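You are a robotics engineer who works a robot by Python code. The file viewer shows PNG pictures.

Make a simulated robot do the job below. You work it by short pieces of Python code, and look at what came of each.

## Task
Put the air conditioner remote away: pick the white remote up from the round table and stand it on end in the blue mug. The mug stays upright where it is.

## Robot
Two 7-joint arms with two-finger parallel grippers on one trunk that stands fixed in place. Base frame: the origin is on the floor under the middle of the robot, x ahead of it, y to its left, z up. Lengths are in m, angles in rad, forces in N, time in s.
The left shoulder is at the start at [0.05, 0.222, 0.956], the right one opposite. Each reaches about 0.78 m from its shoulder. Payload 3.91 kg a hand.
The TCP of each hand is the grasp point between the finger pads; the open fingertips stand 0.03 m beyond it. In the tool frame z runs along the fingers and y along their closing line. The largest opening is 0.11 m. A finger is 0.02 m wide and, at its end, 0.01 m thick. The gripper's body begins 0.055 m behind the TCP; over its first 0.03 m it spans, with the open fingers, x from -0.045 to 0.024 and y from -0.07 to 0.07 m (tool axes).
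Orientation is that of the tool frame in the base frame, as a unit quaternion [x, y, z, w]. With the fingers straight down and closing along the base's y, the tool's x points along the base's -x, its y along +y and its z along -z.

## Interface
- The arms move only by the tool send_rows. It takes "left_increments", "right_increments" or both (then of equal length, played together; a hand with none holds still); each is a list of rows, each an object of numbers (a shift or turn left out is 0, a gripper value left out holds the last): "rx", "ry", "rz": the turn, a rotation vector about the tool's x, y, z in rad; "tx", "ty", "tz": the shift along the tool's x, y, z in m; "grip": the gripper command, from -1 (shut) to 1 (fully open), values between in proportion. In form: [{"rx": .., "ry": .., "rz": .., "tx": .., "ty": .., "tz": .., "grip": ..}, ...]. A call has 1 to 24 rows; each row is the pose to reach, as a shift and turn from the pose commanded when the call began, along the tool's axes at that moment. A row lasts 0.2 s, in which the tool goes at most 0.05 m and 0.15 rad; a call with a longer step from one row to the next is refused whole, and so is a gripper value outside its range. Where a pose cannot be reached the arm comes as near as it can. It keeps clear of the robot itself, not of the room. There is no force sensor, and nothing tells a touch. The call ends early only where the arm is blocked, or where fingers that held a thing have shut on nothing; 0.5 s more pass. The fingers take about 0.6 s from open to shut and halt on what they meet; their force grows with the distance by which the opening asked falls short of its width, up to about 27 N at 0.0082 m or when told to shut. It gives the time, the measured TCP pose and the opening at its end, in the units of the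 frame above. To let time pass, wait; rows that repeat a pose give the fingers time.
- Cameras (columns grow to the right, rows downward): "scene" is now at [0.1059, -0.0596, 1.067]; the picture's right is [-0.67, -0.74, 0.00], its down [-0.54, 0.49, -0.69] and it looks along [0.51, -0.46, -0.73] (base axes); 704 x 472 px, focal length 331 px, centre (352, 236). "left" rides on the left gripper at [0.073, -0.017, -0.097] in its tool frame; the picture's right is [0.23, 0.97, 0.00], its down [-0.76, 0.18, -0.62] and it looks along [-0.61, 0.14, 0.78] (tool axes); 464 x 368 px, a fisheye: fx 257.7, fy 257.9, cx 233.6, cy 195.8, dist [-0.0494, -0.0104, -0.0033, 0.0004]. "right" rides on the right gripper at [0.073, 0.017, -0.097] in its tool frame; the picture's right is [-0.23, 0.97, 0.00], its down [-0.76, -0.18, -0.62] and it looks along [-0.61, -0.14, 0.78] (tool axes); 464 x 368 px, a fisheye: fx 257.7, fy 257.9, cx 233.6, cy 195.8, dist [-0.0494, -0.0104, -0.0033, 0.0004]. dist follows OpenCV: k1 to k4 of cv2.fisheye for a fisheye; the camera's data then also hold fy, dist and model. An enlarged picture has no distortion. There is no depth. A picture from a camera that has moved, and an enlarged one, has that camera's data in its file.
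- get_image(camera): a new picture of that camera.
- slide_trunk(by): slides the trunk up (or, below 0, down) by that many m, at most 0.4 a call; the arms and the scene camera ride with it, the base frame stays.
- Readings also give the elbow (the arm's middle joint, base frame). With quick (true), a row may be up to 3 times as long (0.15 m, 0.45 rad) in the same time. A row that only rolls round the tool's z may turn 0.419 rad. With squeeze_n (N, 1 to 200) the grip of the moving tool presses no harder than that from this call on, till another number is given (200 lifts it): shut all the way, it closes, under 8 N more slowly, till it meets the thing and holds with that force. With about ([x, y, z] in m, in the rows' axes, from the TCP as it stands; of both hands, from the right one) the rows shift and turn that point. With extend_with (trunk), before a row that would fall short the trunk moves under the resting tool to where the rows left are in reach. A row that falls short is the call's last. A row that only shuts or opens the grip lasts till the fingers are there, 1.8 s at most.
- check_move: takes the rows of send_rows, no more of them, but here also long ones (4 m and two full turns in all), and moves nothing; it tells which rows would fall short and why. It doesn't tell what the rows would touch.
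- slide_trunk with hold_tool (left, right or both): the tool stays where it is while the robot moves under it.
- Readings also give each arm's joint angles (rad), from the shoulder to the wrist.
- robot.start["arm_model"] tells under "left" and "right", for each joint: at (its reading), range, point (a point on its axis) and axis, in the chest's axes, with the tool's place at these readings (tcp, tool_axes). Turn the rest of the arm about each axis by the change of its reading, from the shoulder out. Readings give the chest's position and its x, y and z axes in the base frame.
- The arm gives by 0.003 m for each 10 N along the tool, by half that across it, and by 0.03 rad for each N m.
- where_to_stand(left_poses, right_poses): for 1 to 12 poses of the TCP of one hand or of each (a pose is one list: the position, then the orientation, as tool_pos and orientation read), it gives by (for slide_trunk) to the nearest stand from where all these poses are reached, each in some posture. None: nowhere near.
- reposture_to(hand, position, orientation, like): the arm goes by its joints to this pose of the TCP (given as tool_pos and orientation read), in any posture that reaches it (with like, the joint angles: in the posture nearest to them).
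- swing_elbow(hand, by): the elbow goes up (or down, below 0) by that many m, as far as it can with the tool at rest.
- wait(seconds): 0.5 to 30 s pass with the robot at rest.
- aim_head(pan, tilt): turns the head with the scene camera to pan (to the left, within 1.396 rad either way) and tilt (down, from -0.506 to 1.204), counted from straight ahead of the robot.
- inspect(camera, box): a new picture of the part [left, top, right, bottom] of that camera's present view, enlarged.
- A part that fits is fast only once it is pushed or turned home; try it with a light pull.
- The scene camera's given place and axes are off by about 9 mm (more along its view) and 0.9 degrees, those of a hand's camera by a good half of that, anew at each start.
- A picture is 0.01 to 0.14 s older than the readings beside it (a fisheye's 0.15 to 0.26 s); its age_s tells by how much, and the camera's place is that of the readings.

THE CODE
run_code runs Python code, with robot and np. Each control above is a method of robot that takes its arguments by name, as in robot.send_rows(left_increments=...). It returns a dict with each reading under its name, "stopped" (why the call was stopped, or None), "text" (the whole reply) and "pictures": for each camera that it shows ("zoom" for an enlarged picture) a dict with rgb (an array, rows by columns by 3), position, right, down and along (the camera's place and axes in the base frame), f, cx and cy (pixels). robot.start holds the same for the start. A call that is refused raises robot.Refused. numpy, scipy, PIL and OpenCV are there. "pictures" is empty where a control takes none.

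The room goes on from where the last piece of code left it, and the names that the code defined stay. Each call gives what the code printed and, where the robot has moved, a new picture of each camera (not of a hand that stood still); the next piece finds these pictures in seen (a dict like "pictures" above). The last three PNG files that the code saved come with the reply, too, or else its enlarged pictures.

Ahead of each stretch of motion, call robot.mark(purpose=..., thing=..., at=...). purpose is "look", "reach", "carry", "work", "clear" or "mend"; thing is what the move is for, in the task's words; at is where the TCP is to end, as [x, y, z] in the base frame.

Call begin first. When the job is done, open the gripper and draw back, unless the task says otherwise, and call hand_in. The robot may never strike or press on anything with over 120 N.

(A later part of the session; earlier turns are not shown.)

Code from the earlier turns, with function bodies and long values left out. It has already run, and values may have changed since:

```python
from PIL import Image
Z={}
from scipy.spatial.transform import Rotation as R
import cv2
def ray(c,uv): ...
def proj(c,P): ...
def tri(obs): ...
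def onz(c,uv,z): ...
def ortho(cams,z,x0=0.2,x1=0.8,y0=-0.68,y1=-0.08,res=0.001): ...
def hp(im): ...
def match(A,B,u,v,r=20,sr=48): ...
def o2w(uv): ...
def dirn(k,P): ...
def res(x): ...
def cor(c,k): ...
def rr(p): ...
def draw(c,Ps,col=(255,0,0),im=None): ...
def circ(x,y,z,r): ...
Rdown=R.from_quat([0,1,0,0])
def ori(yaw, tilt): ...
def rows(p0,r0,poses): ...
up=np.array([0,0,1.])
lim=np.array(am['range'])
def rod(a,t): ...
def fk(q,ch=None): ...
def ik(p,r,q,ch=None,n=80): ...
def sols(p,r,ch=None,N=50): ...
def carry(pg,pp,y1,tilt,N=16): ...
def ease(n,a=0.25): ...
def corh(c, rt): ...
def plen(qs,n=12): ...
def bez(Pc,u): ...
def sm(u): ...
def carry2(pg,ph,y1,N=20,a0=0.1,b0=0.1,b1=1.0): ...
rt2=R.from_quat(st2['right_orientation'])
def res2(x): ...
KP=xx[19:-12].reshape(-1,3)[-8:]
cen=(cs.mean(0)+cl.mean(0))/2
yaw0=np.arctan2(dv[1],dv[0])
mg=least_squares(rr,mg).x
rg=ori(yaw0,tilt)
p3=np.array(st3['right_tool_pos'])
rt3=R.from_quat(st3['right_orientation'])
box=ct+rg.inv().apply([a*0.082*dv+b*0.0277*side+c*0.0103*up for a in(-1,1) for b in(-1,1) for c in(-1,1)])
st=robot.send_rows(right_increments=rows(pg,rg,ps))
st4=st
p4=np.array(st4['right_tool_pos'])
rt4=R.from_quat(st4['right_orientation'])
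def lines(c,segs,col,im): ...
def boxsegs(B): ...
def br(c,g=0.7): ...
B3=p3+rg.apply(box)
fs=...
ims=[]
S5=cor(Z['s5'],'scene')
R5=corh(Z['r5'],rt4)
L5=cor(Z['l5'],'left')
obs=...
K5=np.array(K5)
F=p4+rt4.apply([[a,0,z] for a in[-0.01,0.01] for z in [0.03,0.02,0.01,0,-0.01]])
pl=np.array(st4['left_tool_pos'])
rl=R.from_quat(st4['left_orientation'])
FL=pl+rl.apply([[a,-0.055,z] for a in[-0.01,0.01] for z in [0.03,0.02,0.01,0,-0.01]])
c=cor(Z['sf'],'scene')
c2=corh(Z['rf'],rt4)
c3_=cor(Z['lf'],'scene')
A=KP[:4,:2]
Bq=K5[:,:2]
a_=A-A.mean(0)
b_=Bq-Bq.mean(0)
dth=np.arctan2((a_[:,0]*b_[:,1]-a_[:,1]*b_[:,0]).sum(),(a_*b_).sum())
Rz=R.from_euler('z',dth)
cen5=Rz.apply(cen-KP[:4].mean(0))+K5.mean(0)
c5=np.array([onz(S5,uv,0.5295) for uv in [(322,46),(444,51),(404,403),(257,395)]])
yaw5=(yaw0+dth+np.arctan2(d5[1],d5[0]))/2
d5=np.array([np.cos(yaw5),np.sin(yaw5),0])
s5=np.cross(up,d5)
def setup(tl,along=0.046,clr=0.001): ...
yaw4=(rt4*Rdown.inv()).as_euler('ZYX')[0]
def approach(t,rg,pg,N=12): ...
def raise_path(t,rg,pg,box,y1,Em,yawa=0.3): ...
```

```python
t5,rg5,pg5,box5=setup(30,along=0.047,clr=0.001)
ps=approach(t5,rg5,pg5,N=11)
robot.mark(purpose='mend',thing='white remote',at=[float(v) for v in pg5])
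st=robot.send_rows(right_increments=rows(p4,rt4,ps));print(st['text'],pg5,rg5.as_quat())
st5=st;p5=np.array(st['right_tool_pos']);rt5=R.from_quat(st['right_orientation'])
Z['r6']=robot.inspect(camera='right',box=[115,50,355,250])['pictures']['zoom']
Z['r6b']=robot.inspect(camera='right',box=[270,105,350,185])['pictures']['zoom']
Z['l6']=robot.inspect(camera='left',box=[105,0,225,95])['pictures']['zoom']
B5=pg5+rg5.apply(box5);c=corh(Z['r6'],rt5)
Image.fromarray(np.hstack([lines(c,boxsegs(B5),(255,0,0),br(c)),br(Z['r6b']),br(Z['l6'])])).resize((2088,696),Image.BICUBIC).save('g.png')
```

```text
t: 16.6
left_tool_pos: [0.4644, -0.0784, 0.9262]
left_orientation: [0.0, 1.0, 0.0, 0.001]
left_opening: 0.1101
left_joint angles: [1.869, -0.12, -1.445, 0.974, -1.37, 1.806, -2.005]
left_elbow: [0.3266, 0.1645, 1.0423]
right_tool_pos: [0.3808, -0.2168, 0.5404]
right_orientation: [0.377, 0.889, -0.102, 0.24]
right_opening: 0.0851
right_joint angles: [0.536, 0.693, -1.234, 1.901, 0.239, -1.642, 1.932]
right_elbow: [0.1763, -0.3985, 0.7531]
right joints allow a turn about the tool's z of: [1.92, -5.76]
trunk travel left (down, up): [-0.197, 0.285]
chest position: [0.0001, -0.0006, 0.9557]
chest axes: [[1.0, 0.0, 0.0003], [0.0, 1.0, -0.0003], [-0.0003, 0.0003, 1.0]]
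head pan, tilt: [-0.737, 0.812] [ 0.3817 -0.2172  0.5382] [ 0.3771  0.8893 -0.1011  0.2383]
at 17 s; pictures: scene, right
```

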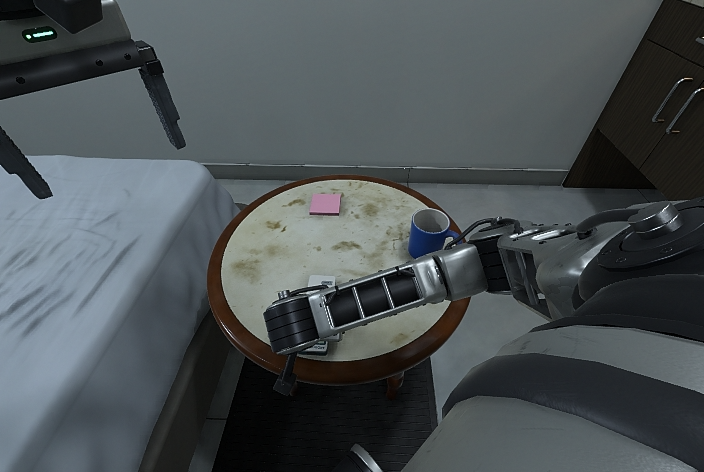

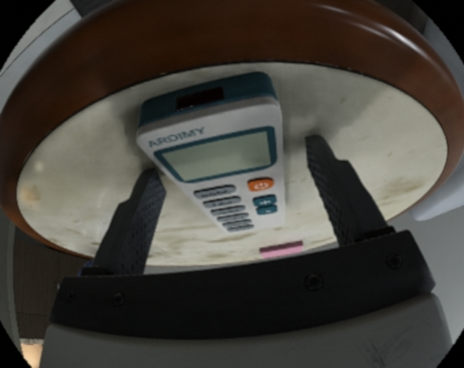

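View /workdir/runs/start0/g.png

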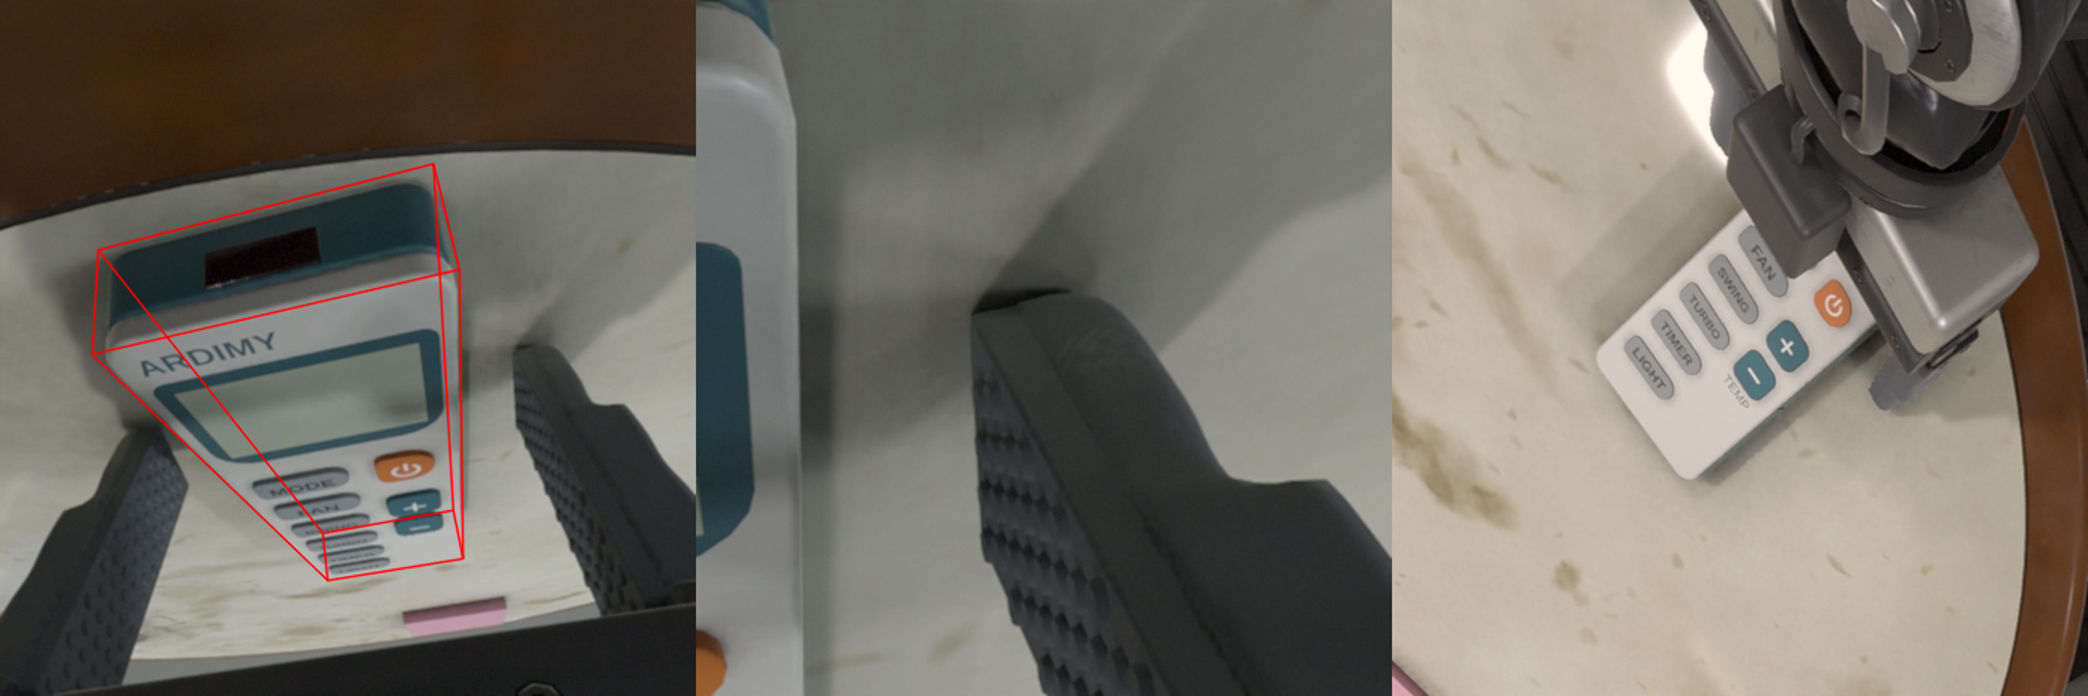

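```python
ZT=0.512
pg6=pg5+np.array([-0.0003,0.0003,0.0028])
c=cen5.copy();c[2]=ZT+0.01
box6=rg5.inv().apply([c-pg6+a*0.082*d5+b*0.0277*s5+k*0.01*up for a in(-1,1) for b in(-1,1) for k in(-1,1)])
robot.mark(purpose='mend',thing='white remote',at=[float(v) for v in pg6])
st=robot.send_rows(right_increments=rows(pg5,rg5,[(pg6,rg5,0.25),(pg6,rg5,-1)]),squeeze_n=200);print(st['text'])
st6=st;Z['r7']=robot.inspect(camera='right',box=[115,50,355,250])['pictures']['zoom']
edge=(box6[4]+box6[6])/2;E0=pg6+rg5.apply(edge);print(E0)
ps=[]
for u in ease(7,0.3):
    r=ori(yaw5-np.radians(6)*u*u,t5-np.radians(28)*u)
    E=E0+np.array([-0.012,0.0,0])*u+up*0.005*min(1,u/0.6)
    ps.append((E-r.apply(edge),r,-1))
robot.mark(purpose='carry',thing='white remote',at=[0.359,-0.539,0.636])
st=robot.send_rows(right_increments=rows(pg6,rg5,ps));print(st['text'],ps[-1][0])
pc,rc=ps[-1][:2];st7=st
Z['r8']=robot.inspect(camera='right',box=[115,50,355,250])['pictures']['zoom']
Z['l8']=robot.inspect(camera='left',box=[105,0,225,95])['pictures']['zoom']
Z['s8']=robot.inspect(camera='scene',box=[250,230,390,350])['pictures']['zoom']
Image.fromarray(np.hstack([br(Z[k])[:464] for k in['r7','r8','l8']])).save('g.png')
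```

```text
t: 17.8
left_tool_pos: [0.4646, -0.0787, 0.926]
left_orientation: [0.0, 1.0, 0.0, 0.001]
left_opening: 0.1101
left_joint angles: [1.869, -0.12, -1.445, 0.972, -1.37, 1.808, -2.005]
left_elbow: [0.3266, 0.1645, 1.0423]
right_tool_pos: [0.3825, -0.2183, 0.5398]
right_orientation: [0.377, 0.889, -0.103, 0.239]
right_opening: 0.0544
right_joint angles: [0.538, 0.696, -1.229, 1.902, 0.244, -1.642, 1.929]
right_elbow: [0.1788, -0.3972, 0.7533]
right joints allow a turn about the tool's z of: [1.92, -5.76]
trunk travel left (down, up): [-0.197, 0.285]
chest position: [0.0003, -0.0008, 0.9556]
chest axes: [[1.0, 0.0, -0.0001], [0.0, 1.0, 0.0], [0.0001, 0.0, 1.0]]
head pan, tilt: [-0.737, 0.812]
[ 0.463  -0.3013  0.512 ]
t: 19.5
left_tool_pos: [0.4647, -0.0787, 0.926]
left_orientation: [0.0, 1.0, 0.0, 0.001]
left_opening: 0.1101
left_joint angles: [1.869, -0.12, -1.445, 0.972, -1.37, 1.808, -2.005]
left_elbow: [0.3266, 0.1645, 1.0423]
right_tool_pos: [0.397, -0.2326, 0.5961]
right_orientation: [0.438, 0.899, -0.007, 0.014]
right_opening: 0.0544
right_joint angles: [0.607, 0.805, -0.908, 1.861, 0.92, -1.628, 1.723]
right_elbow: [0.186, -0.4249, 0.7822]
right joints allow a turn about the tool's z of: [1.745, -4.887]
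trunk travel left (down, up): [-0.197, 0.285]
chest position: [0.0003, -0.0008, 0.9556]
chest axes: [[1.0, 0.0, -0.0001], [0.0, 1.0, 0.0001], [0.0001, -0.0001, 1.0]]
head pan, tilt: [-0.737, 0.812] [ 0.3955 -0.2304  0.5977]
at 20 s; pictures: scene, right, g.png
```

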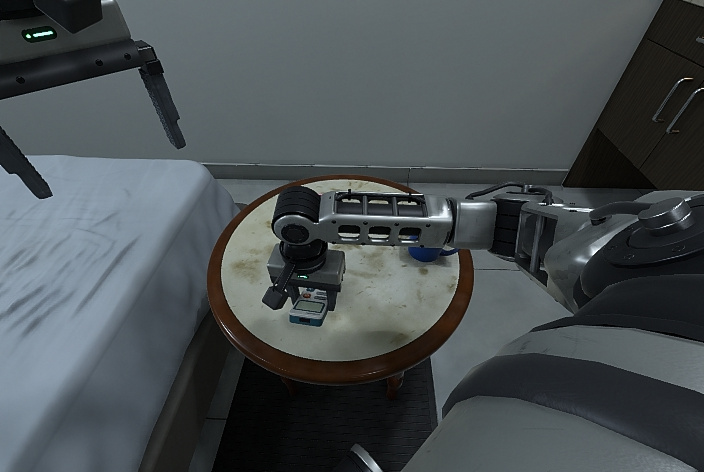

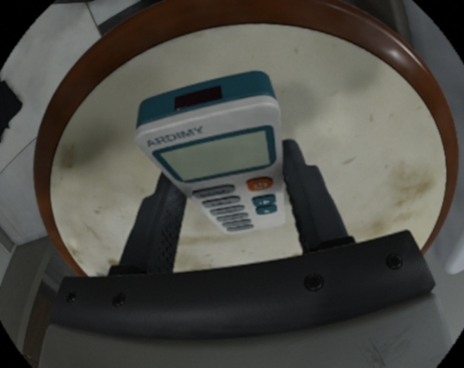

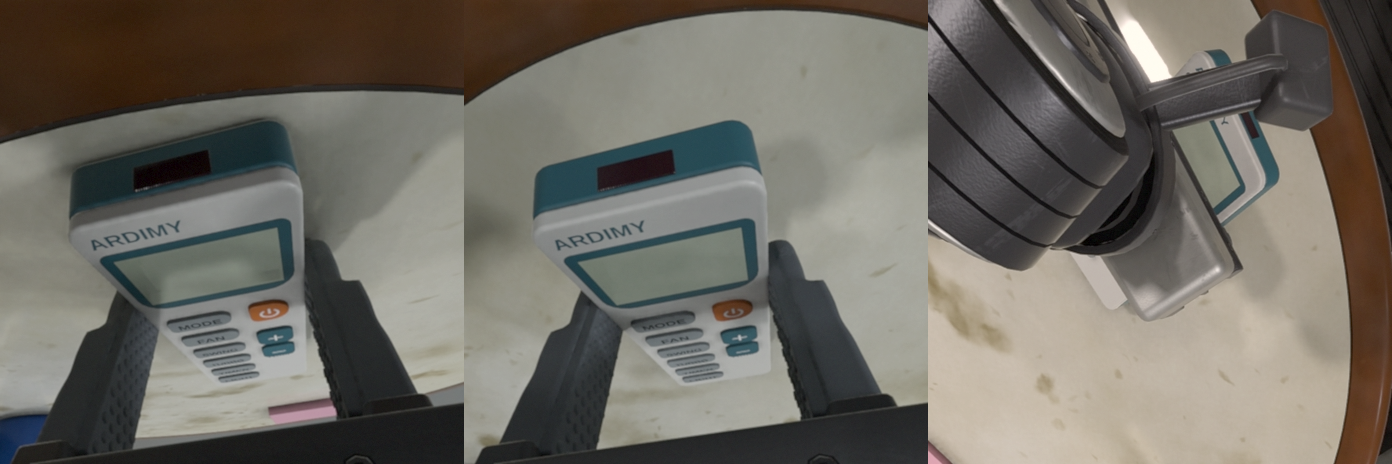

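```python
p7=np.array(st7['right_tool_pos']);rt7=R.from_quat(st7['right_orientation'])
p6=np.array(st6['right_tool_pos'])
box6=rg5.inv().apply([c-p6+a*0.082*d5+b*0.0277*s5+k*0.01*up for a in(-1,1) for b in(-1,1) for k in(-1,1)]);box6[:,1]-=box6[:,1].mean()
bot=box6[4:].mean(0);Ea=p7+rc.apply(bot);print(Ea,(p7+rc.apply(box6))[:,2].min())
ya=yaw5-np.radians(6);yb=np.radians(-100);y1=np.radians(-135)
Eb=np.array([0.41,-0.345,0])
def stage2(u):
    r=ori(ya+(yb-ya)*u,t5-np.radians(28+62*u))
    p=Ea+(Eb-Ea)*u-r.apply(bot);p[2]=ZT+0.0045+0.01*u**4-r.apply(box6)[:,2].min()
    return p,r,-1
P2=[stage2(u) for u in ease(14,0.25)]
rp=ori(y1,t5-np.pi/2)
def stage3(u,Es):
    Ee=np.array([mg[0],mg[1],mg[2]+0.018])
    r=ori(yb+(y1-yb)*u,t5-np.pi/2)
    E=bez([Es,Es+[-0.005,-0.02,0.09],Ee+[0.02,0.10,0.035],Ee],u)
    return E-r.apply(bot),r,-1
P3=[stage3(u,P2[-1][0]+P2[-1][1].apply(bot)) for u in ease(14,0.3)]
q=np.array(st7['right_joint angles'])
for p,r,_ in P2+P3+[(P3[-1][0]-0.105*up,rp,0)]:
    q,e=ik(p,r,q);B=p+r.apply(box6)
    print(p.round(3),q.round(2),round(e,4),'low',B[:,2].min().round(3),'dmug',np.linalg.norm(B[4:].mean(0)[:2]-mg[:2]).round(3),fk(q)[2][5].round(2))
```

```text
[ 0.4548 -0.3064  0.5261] 0.517264661675254
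[ 0.398 -0.233  0.597] [ 0.6   0.81 -0.9   1.85  0.93 -1.62  1.72] 0.0001 low 0.517 dmug 0.234 [ 0.4  -0.23  0.79]
[ 0.4   -0.236  0.6  ] [ 0.61  0.81 -0.87  1.82  0.99 -1.62  1.72] 0.0 low 0.517 dmug 0.232 [ 0.4  -0.24  0.79]
[ 0.405 -0.24   0.606] [ 0.61  0.82 -0.83  1.78  1.07 -1.62  1.72] 0.0 low 0.517 dmug 0.228 [ 0.41 -0.26  0.8 ]
[ 0.41  -0.248  0.614] [ 0.61  0.83 -0.77  1.72  1.18 -1.62  1.71] 0.0 low 0.517 dmug 0.223 [ 0.43 -0.28  0.8 ]
[ 0.415 -0.258  0.62 ] [ 0.59  0.85 -0.71  1.66  1.29 -1.6   1.7 ] 0.0 low 0.517 dmug 0.219 [ 0.44 -0.31  0.8 ]
[ 0.419 -0.27   0.626] [ 0.57  0.87 -0.64  1.59  1.4  -1.59  1.68] 0.0 low 0.517 dmug 0.214 [ 0.44 -0.34  0.8 ]
[ 0.422 -0.283  0.631] [ 0.54  0.89 -0.58  1.53  1.5  -1.57  1.65] 0.0 low 0.517 dmug 0.209 [ 0.44 -0.37  0.8 ]
[ 0.423 -0.297  0.634] [ 0.5   0.91 -0.52  1.47  1.61 -1.55  1.63] 0.0 low 0.518 dmug 0.204 [ 0.44 -0.4   0.79]
[ 0.422 -0.312  0.637] [ 0.44  0.94 -0.45  1.41  1.71 -1.53  1.59] 0.0 low 0.519 dmug 0.2 [ 0.43 -0.44  0.78]
[ 0.42  -0.327  0.639] [ 0.38  0.96 -0.39  1.36  1.82 -1.5   1.55] 0.0 low 0.52 dmug 0.195 [ 0.42 -0.47  0.77]
[ 0.415 -0.343  0.641] [ 0.3   0.97 -0.32  1.31  1.93 -1.49  1.51] 0.0 low 0.522 dmug 0.191 [ 0.4  -0.49  0.76]
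[ 0.411 -0.354  0.642] [ 0.24  0.98 -0.26  1.28  2.   -1.48  1.48] 0.0 low 0.524 dmug 0.187 [ 0.39 -0.51  0.75]
[ 0.408 -0.36   0.642] [ 0.2   0.98 -0.22  1.26  2.05 -1.47  1.45] 0.0 low 0.526 dmug 0.185 [ 0.38 -0.52  0.74]
[ 0.407 -0.363  0.642] [ 0.19  0.98 -0.21  1.26  2.07 -1.47  1.45] 0.0001 low 0.526 dmug 0.185 [ 0.38 -0.52  0.74]
[ 0.407 -0.363  0.645] [ 0.18  0.99 -0.2   1.27  2.07 -1.46  1.46] 0.0001 low 0.53 dmug 0.184 [ 0.38 -0.53  0.74]
[ 0.406 -0.366  0.655] [ 0.15  1.01 -0.17  1.31  2.09 -1.44  1.49] 0.0 low 0.539 dmug 0.182 [ 0.37 -0.53  0.75]
[ 0.404 -0.37   0.67 ] [ 0.09  1.05 -0.13  1.36  2.12 -1.41  1.53] 0.0 low 0.554 dmug 0.177 [ 0.36 -0.53  0.77]
[ 0.401 -0.378  0.689] [ 0.01  1.11 -0.05  1.43  2.17 -1.36  1.58] 0.0 low 0.573 dmug 0.168 [ 0.35 -0.54  0.78]
[ 0.397 -0.39   0.709] [-0.11  1.17  0.06  1.48  2.23 -1.31  1.62] 0.0 low 0.593 dmug 0.156 [ 0.34 -0.54  0.8 ]
[ 0.393 -0.404  0.725] [-0.24  1.21  0.19  1.51  2.27 -1.27  1.65] 0.0 low 0.61 dmug 0.141 [ 0.33 -0.55  0.82]
[ 0.388 -0.421  0.738] [-0.37  1.22  0.34  1.53  2.28 -1.26  1.68] 0.0 low 0.623 dmug 0.123 [ 0.31 -0.57  0.83]
[ 0.383 -0.44   0.747] [-0.46  1.2   0.47  1.52  2.27 -1.27  1.71] 0.0 low 0.631 dmug 0.103 [ 0.3  -0.58  0.84]
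[ 0.378 -0.462  0.752] [-0.52  1.17  0.57  1.5   2.25 -1.28  1.73] 0.0 low 0.636 dmug 0.08 [ 0.28 -0.6   0.85]
[ 0.372 -0.486  0.752] [-0.55  1.15  0.64  1.46  2.24 -1.3   1.74] 0.0 low 0.637 dmug 0.055 [ 0.27 -0.62  0.85]
[ 0.367 -0.508  0.749] [-0.56  1.14  0.67  1.4   2.23 -1.31  1.72] 0.0 low 0.634 dmug 0.032 [ 0.26 -0.63  0.84]
[ 0.363 -0.525  0.745] [-0.56  1.13  0.68  1.35  2.23 -1.32  1.71] 0.0 low 0.629 dmug 0.015 [ 0.25 -0.64  0.84]
[ 0.36  -0.535  0.742] [-0.56  1.13  0.68  1.32  2.23 -1.33  1.69] 0.0 low 0.626 dmug 0.004 [ 0.24 -0.65  0.84]
[ 0.36  -0.538  0.741] [-0.56  1.13  0.68  1.31  2.23 -1.33  1.69] 0.0 low 0.625 dmug 0.0 [ 0.24 -0.65  0.84]
[ 0.36  -0.538  0.636] [-0.3   1.06  0.29  1.07  2.26 -1.28  1.42] 0.0 low 0.52 dmug 0.0 [ 0.24 -0.65  0.73]
at 20 s; pictures: none, as the robot has not moved
```

```python
robot.mark(purpose='carry',thing='white remote',at=[0.36,-0.538,0.636])
st=robot.send_rows(right_increments=rows(p7,rc,P2));print(st['text'],P2[-1][0],P2[-1][1].as_quat());st8=st
Z['r9']=robot.inspect(camera='right',box=[115,50,355,250])['pictures']['zoom']
Z['l9']=robot.inspect(camera='left',box=[40,0,160,95])['pictures']['zoom']
Z['s9']=robot.inspect(camera='scene',box=[270,160,470,295])['pictures']['zoom']
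```

```text
t: 22.6
left_tool_pos: [0.4646, -0.0787, 0.926]
left_orientation: [0.0, 1.0, 0.0, 0.001]
left_opening: 0.1101
left_joint angles: [1.869, -0.12, -1.445, 0.972, -1.37, 1.808, -2.005]
left_elbow: [0.3266, 0.1645, 1.0423]
right_tool_pos: [0.406, -0.3615, 0.644]
right_orientation: [0.664, 0.558, 0.382, -0.32]
right_opening: 0.0544
right_joint angles: [0.175, 0.991, -0.213, 1.283, 2.075, -1.45, 1.456]
right_elbow: [0.0985, -0.4695, 0.7969]
right joints allow a turn about the tool's z of: [1.571, -4.538]
trunk travel left (down, up): [-0.197, 0.285]
chest position: [0.0002, -0.0009, 0.9557]
chest axes: [[1.0, 0.0, 0.0001], [0.0, 1.0, 0.0001], [-0.0001, -0.0001, 1.0]]
head pan, tilt: [-0.737, 0.812] [ 0.4069 -0.3625  0.6421] [ 0.6634  0.5567  0.383  -0.3214]
at 23 s; pictures: scene, right, 087_zoom.png, 088_zoom.png, 089_zoom.png
```

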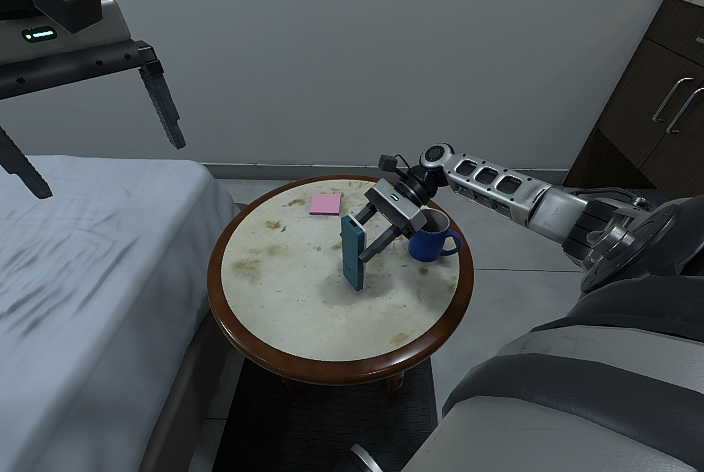

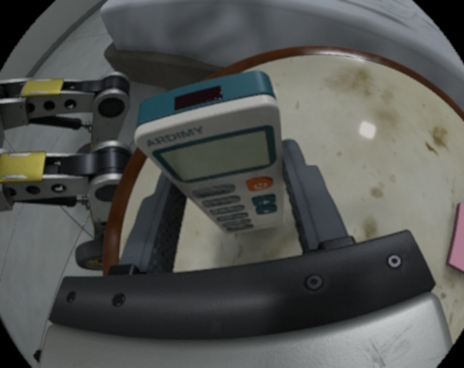

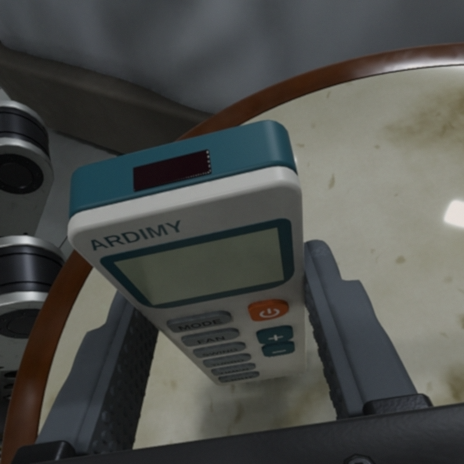

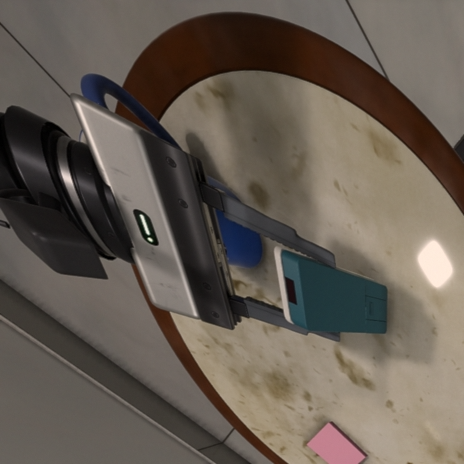

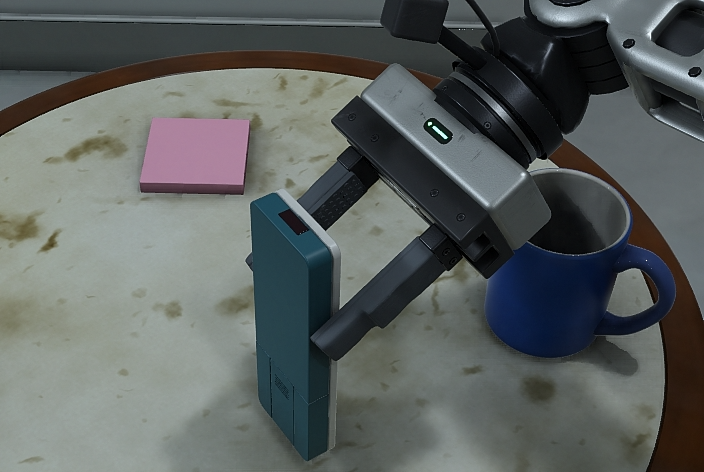

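```python
pc=P2[-1][0]+np.array([-0.001,0.0012,0.0013]);rc=P2[-1][1]
robot.mark(purpose='carry',thing='white remote',at=[0.36,-0.538,0.636])
st=robot.send_rows(right_increments=rows(pc,rc,P3));print(st['text'],P3[-1][0],P3[-1][1].as_quat());st9=st
pc,rc=P3[-1][:2]
p9=np.array(st['right_tool_pos']);rt9=R.from_quat(st['right_orientation'])
Z['r10']=robot.inspect(camera='right',box=[165,150,315,290])['pictures']['zoom']
Z['l10']=robot.inspect(camera='left',box=[0,0,90,70])['pictures']['zoom']
Z['s10']=robot.inspect(camera='scene',box=[350,110,550,275])['pictures']['zoom']
B=p9+rt9.apply(box6);print(B[4:].mean(0),mg)
ims=[]
for c_ in [corh(Z['r10'],rt9),cor(Z['l10'],'left'),cor(Z['s10'],'scene')]:
    ims.append(draw(c_,circ(*mg),(0,255,0),lines(c_,boxsegs(B),(255,0,0),br(c_)))[:464])
Image.fromarray(np.hstack(ims)).resize((2040,580),Image.BICUBIC).save('g.png')
```

```text
t: 25.9
left_tool_pos: [0.4646, -0.0786, 0.926]
left_orientation: [0.0, 1.0, 0.0, 0.001]
left_opening: 0.1101
left_joint angles: [1.869, -0.12, -1.445, 0.974, -1.37, 1.806, -2.005]
left_elbow: [0.3266, 0.1645, 1.0423]
right_tool_pos: [0.3602, -0.5368, 0.7393]
right_orientation: [0.8, 0.331, 0.463, -0.19]
right_opening: 0.0544
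right_joint angles: [-0.562, 1.127, 0.684, 1.316, 2.229, -1.321, 1.688]
right_elbow: [0.0009, -0.4938, 0.8491]
right joints allow a turn about the tool's z of: [1.571, -4.712]
trunk travel left (down, up): [-0.197, 0.285]
chest position: [0.0003, -0.0008, 0.9558]
chest axes: [[1.0, 0.0, 0.0], [0.0, 1.0, 0.0], [0.0, 0.0, 1.0]]
head pan, tilt: [-0.737, 0.812] [ 0.3595 -0.5385  0.7405] [ 0.8001  0.3314  0.4619 -0.1913]
[ 0.3731 -0.5244  0.6237] [ 0.3721 -0.5259  0.6069  0.0394]
at 26 s; pictures: scene, right
```

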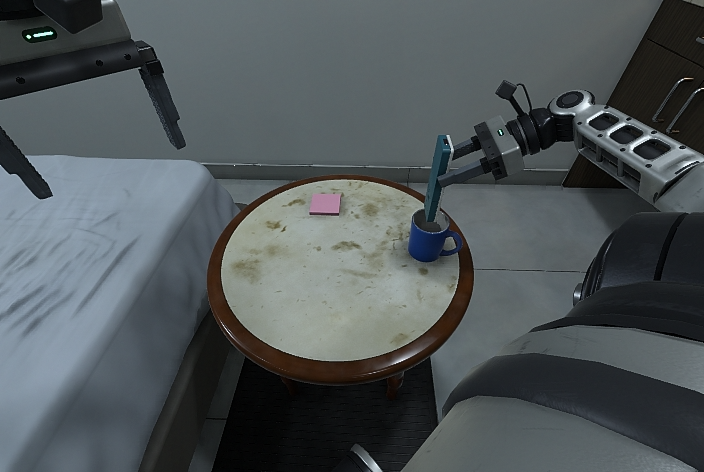

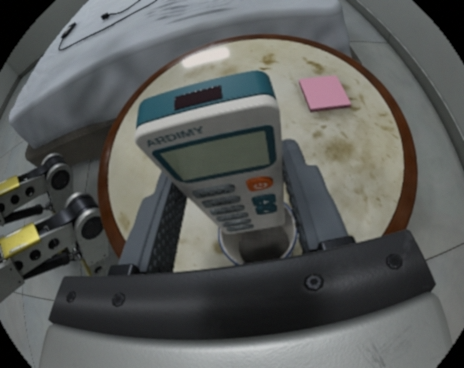

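View /workdir/runs/start0/g.png

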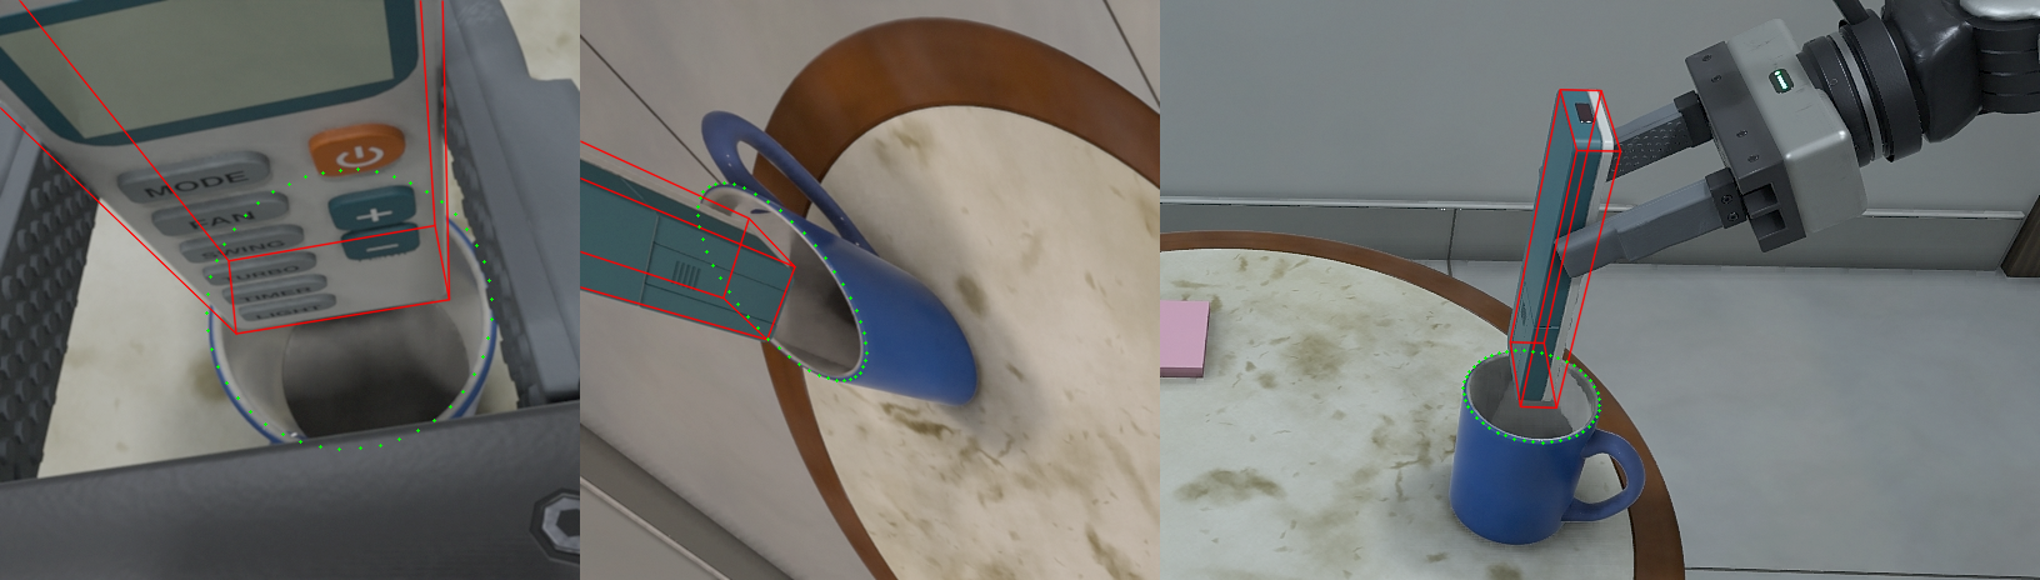

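```python
ims=[]
for c_ in [cor(Z['r_mug'],'right'),corh(Z['r10'],rt9)]:
    im=br(c_,0.55)
    for z,col in [(0.516,(255,0,0)),(0.526,(0,255,0))]:im=draw(c_,circ(mg[0],mg[1],z,0.034),col,im)
    ims.append(im)
Image.fromarray(np.hstack(ims)).resize((1856,928),Image.BICUBIC).save('k.png')
```

```text
at 26 s; pictures: k.png
```

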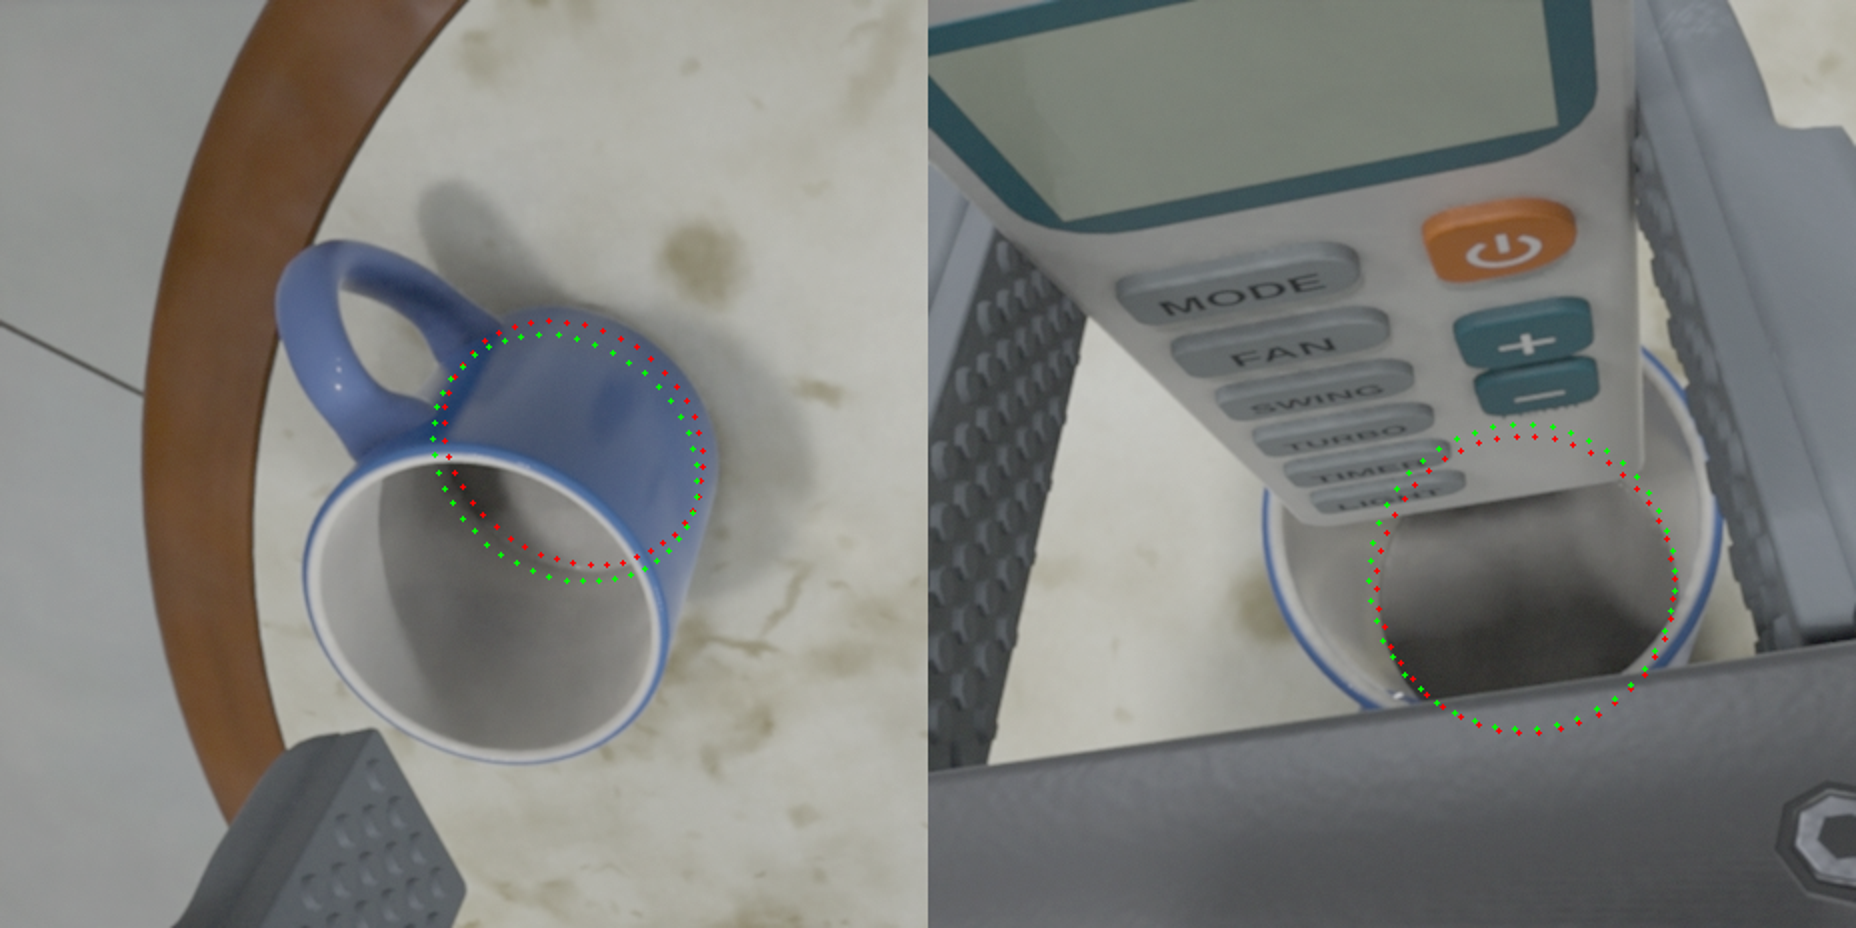

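```python
pe=p9+np.array([-0.0005,-0.001,-0.1068])
fs=[0.04,0.15,0.3,0.46,0.62,0.76,0.87,0.94,0.98,1.0]
robot.mark(purpose='carry',thing='white remote',at=[float(v) for v in pe])
st=robot.send_rows(right_increments=rows(p9,rp,[(p9+(pe-p9)*f,rp,-1) for f in fs]));print(st['text'],pe);st10=st
p10=np.array(st['right_tool_pos']);rt10=R.from_quat(st['right_orientation'])
Z['r11']=robot.inspect(camera='right',box=[115,50,355,290])['pictures']['zoom']
Z['l11']=robot.inspect(camera='left',box=[0,0,90,70])['pictures']['zoom']
Z['s11']=robot.inspect(camera='scene',box=[380,175,500,275])['pictures']['zoom']
B=p10+rt10.apply(box6);print(B[4:].mean(0),mg)
ims=[]
for c_ in [corh(Z['r11'],rt10),cor(Z['l11'],'left'),cor(Z['s11'],'scene')]:
    ims.append(draw(c_,circ(*mg),(0,255,0),lines(c_,boxsegs(B),(255,0,0),br(c_)))[:464])
Image.fromarray(np.hstack(ims)).resize((1958,557),Image.BICUBIC).save('g.png')
```

```text
t: 28.1
left_tool_pos: [0.4646, -0.0786, 0.9261]
left_orientation: [0.0, 1.0, 0.0, 0.001]
left_opening: 0.1101
left_joint angles: [1.871, -0.12, -1.445, 0.97, -1.37, 1.808, -2.005]
left_elbow: [0.3266, 0.1645, 1.0423]
right_tool_pos: [0.3598, -0.5399, 0.6338]
right_orientation: [0.8, 0.332, 0.462, -0.191]
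right_opening: 0.0544
right_joint angles: [-0.29, 1.042, 0.305, 1.063, 2.225, -1.29, 1.426]
right_elbow: [0.0271, -0.4832, 0.8104]
right joints allow a turn about the tool's z of: [1.745, -4.538]
trunk travel left (down, up): [-0.197, 0.285]
chest position: [0.0003, -0.0008, 0.9549]
chest axes: [[1.0, 0.0, 0.0], [0.0, 1.0, 0.0], [0.0, 0.0, 1.0]]
head pan, tilt: [-0.737, 0.812] [ 0.3597 -0.5378  0.6325]
[ 0.3725 -0.5274  0.5182] [ 0.3721 -0.5259  0.6069  0.0394]
at 28 s; pictures: scene, right, g.png
```

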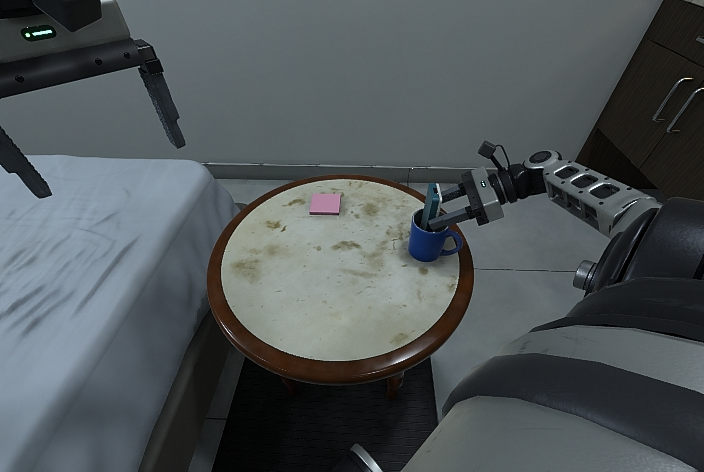

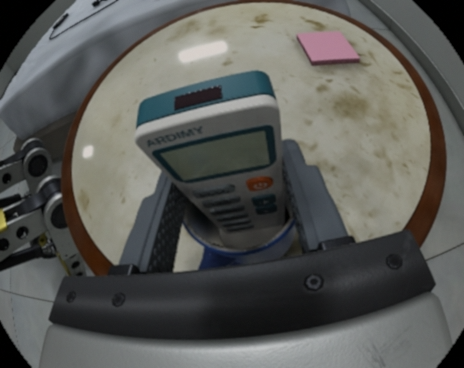

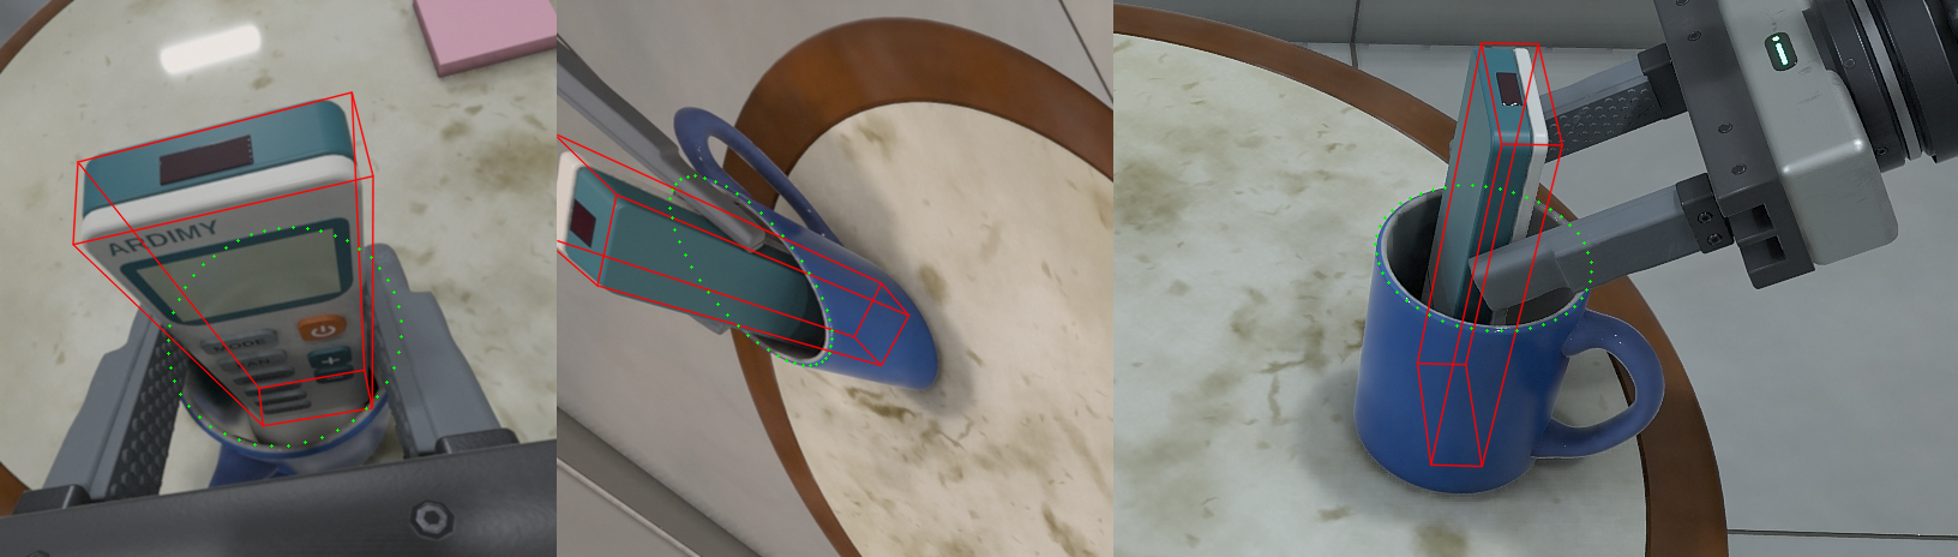

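```python
zp=rp.apply([0,0,1]);ps0=p10-0.0012*up
pend=ps0-0.07*zp+0.08*up
ret=[(bez([ps0,ps0-0.06*zp+0.01*up,pend],u),rp,min(1,0.6+u)) for u in ease(7,0.3)]
q=np.array(st10['right_joint angles']);ok=True
for p,r,_ in ret:
    q,e=ik(p,r,q);ok&=e<1e-3
print(q,ok,np.minimum(q-lim[:,0],lim[:,1]-q))
if ok:
    robot.mark(purpose='clear',thing='white remote',at=[float(v) for v in pend])
    st=robot.send_rows(right_increments=rows(p10,rp,[(ps0,rp,-1),(ps0,rp,0.1),(ps0,rp,0.5)]+ret));print(st['text'])
    Z['l12']=robot.inspect(camera='left',box=[0,0,90,70])['pictures']['zoom']
    Z['s12']=robot.inspect(camera='scene',box=[380,175,500,275])['pictures']['zoom']
```

```text
[-0.6754  1.1502  0.8159  1.151   2.2852 -1.4735  1.5722] True [0.4765 1.4155 1.7497 1.1161 0.5771 0.5336 1.4298]
t: 30.6
left_tool_pos: [0.4646, -0.0787, 0.926]
left_orientation: [0.0, 1.0, 0.0, 0.001]
left_opening: 0.1101
left_joint angles: [1.871, -0.12, -1.445, 0.97, -1.37, 1.808, -2.005]
left_elbow: [0.3266, 0.1645, 1.0423]
right_tool_pos: [0.3172, -0.581, 0.7473]
right_orientation: [0.801, 0.331, 0.462, -0.19]
right_opening: 0.1098
right_joint angles: [-0.644, 1.131, 0.82, 1.159, 2.25, -1.487, 1.588]
right_elbow: [-0.0086, -0.4973, 0.8565]
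right joints allow a turn about the tool's z of: [1.571, -4.712]
trunk travel left (down, up): [-0.197, 0.285]
chest position: [0.0003, -0.0008, 0.9549]
chest axes: [[1.0, 0.0, 0.0], [0.0, 1.0, 0.0], [0.0, 0.0, 1.0]]
head pan, tilt: [-0.737, 0.812]
at 31 s; pictures: scene, right, 102_zoom.png, 103_zoom.png
```

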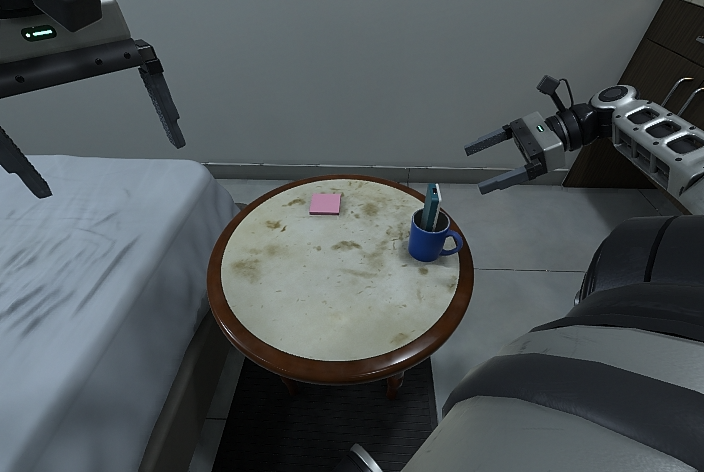

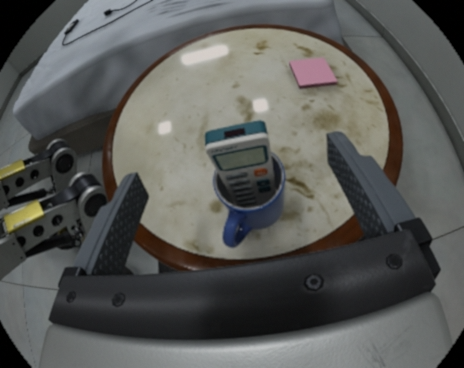

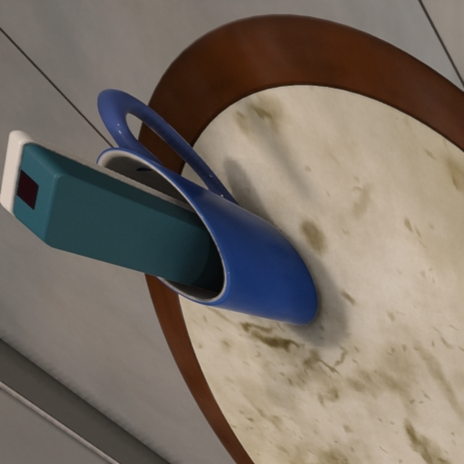

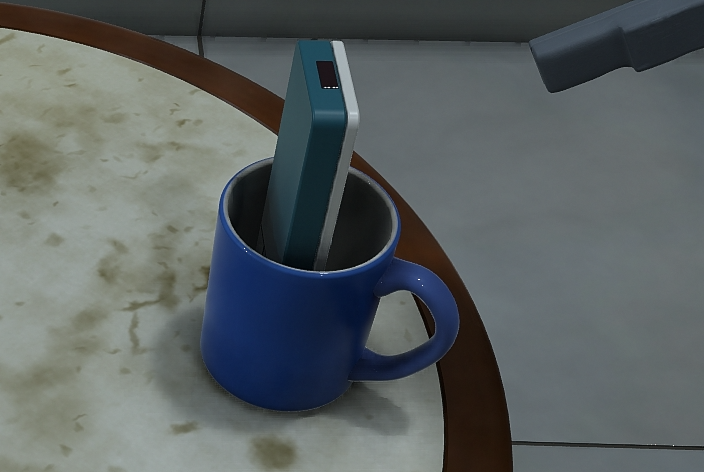

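Request:
hand_in()

```text
Handed in.
```

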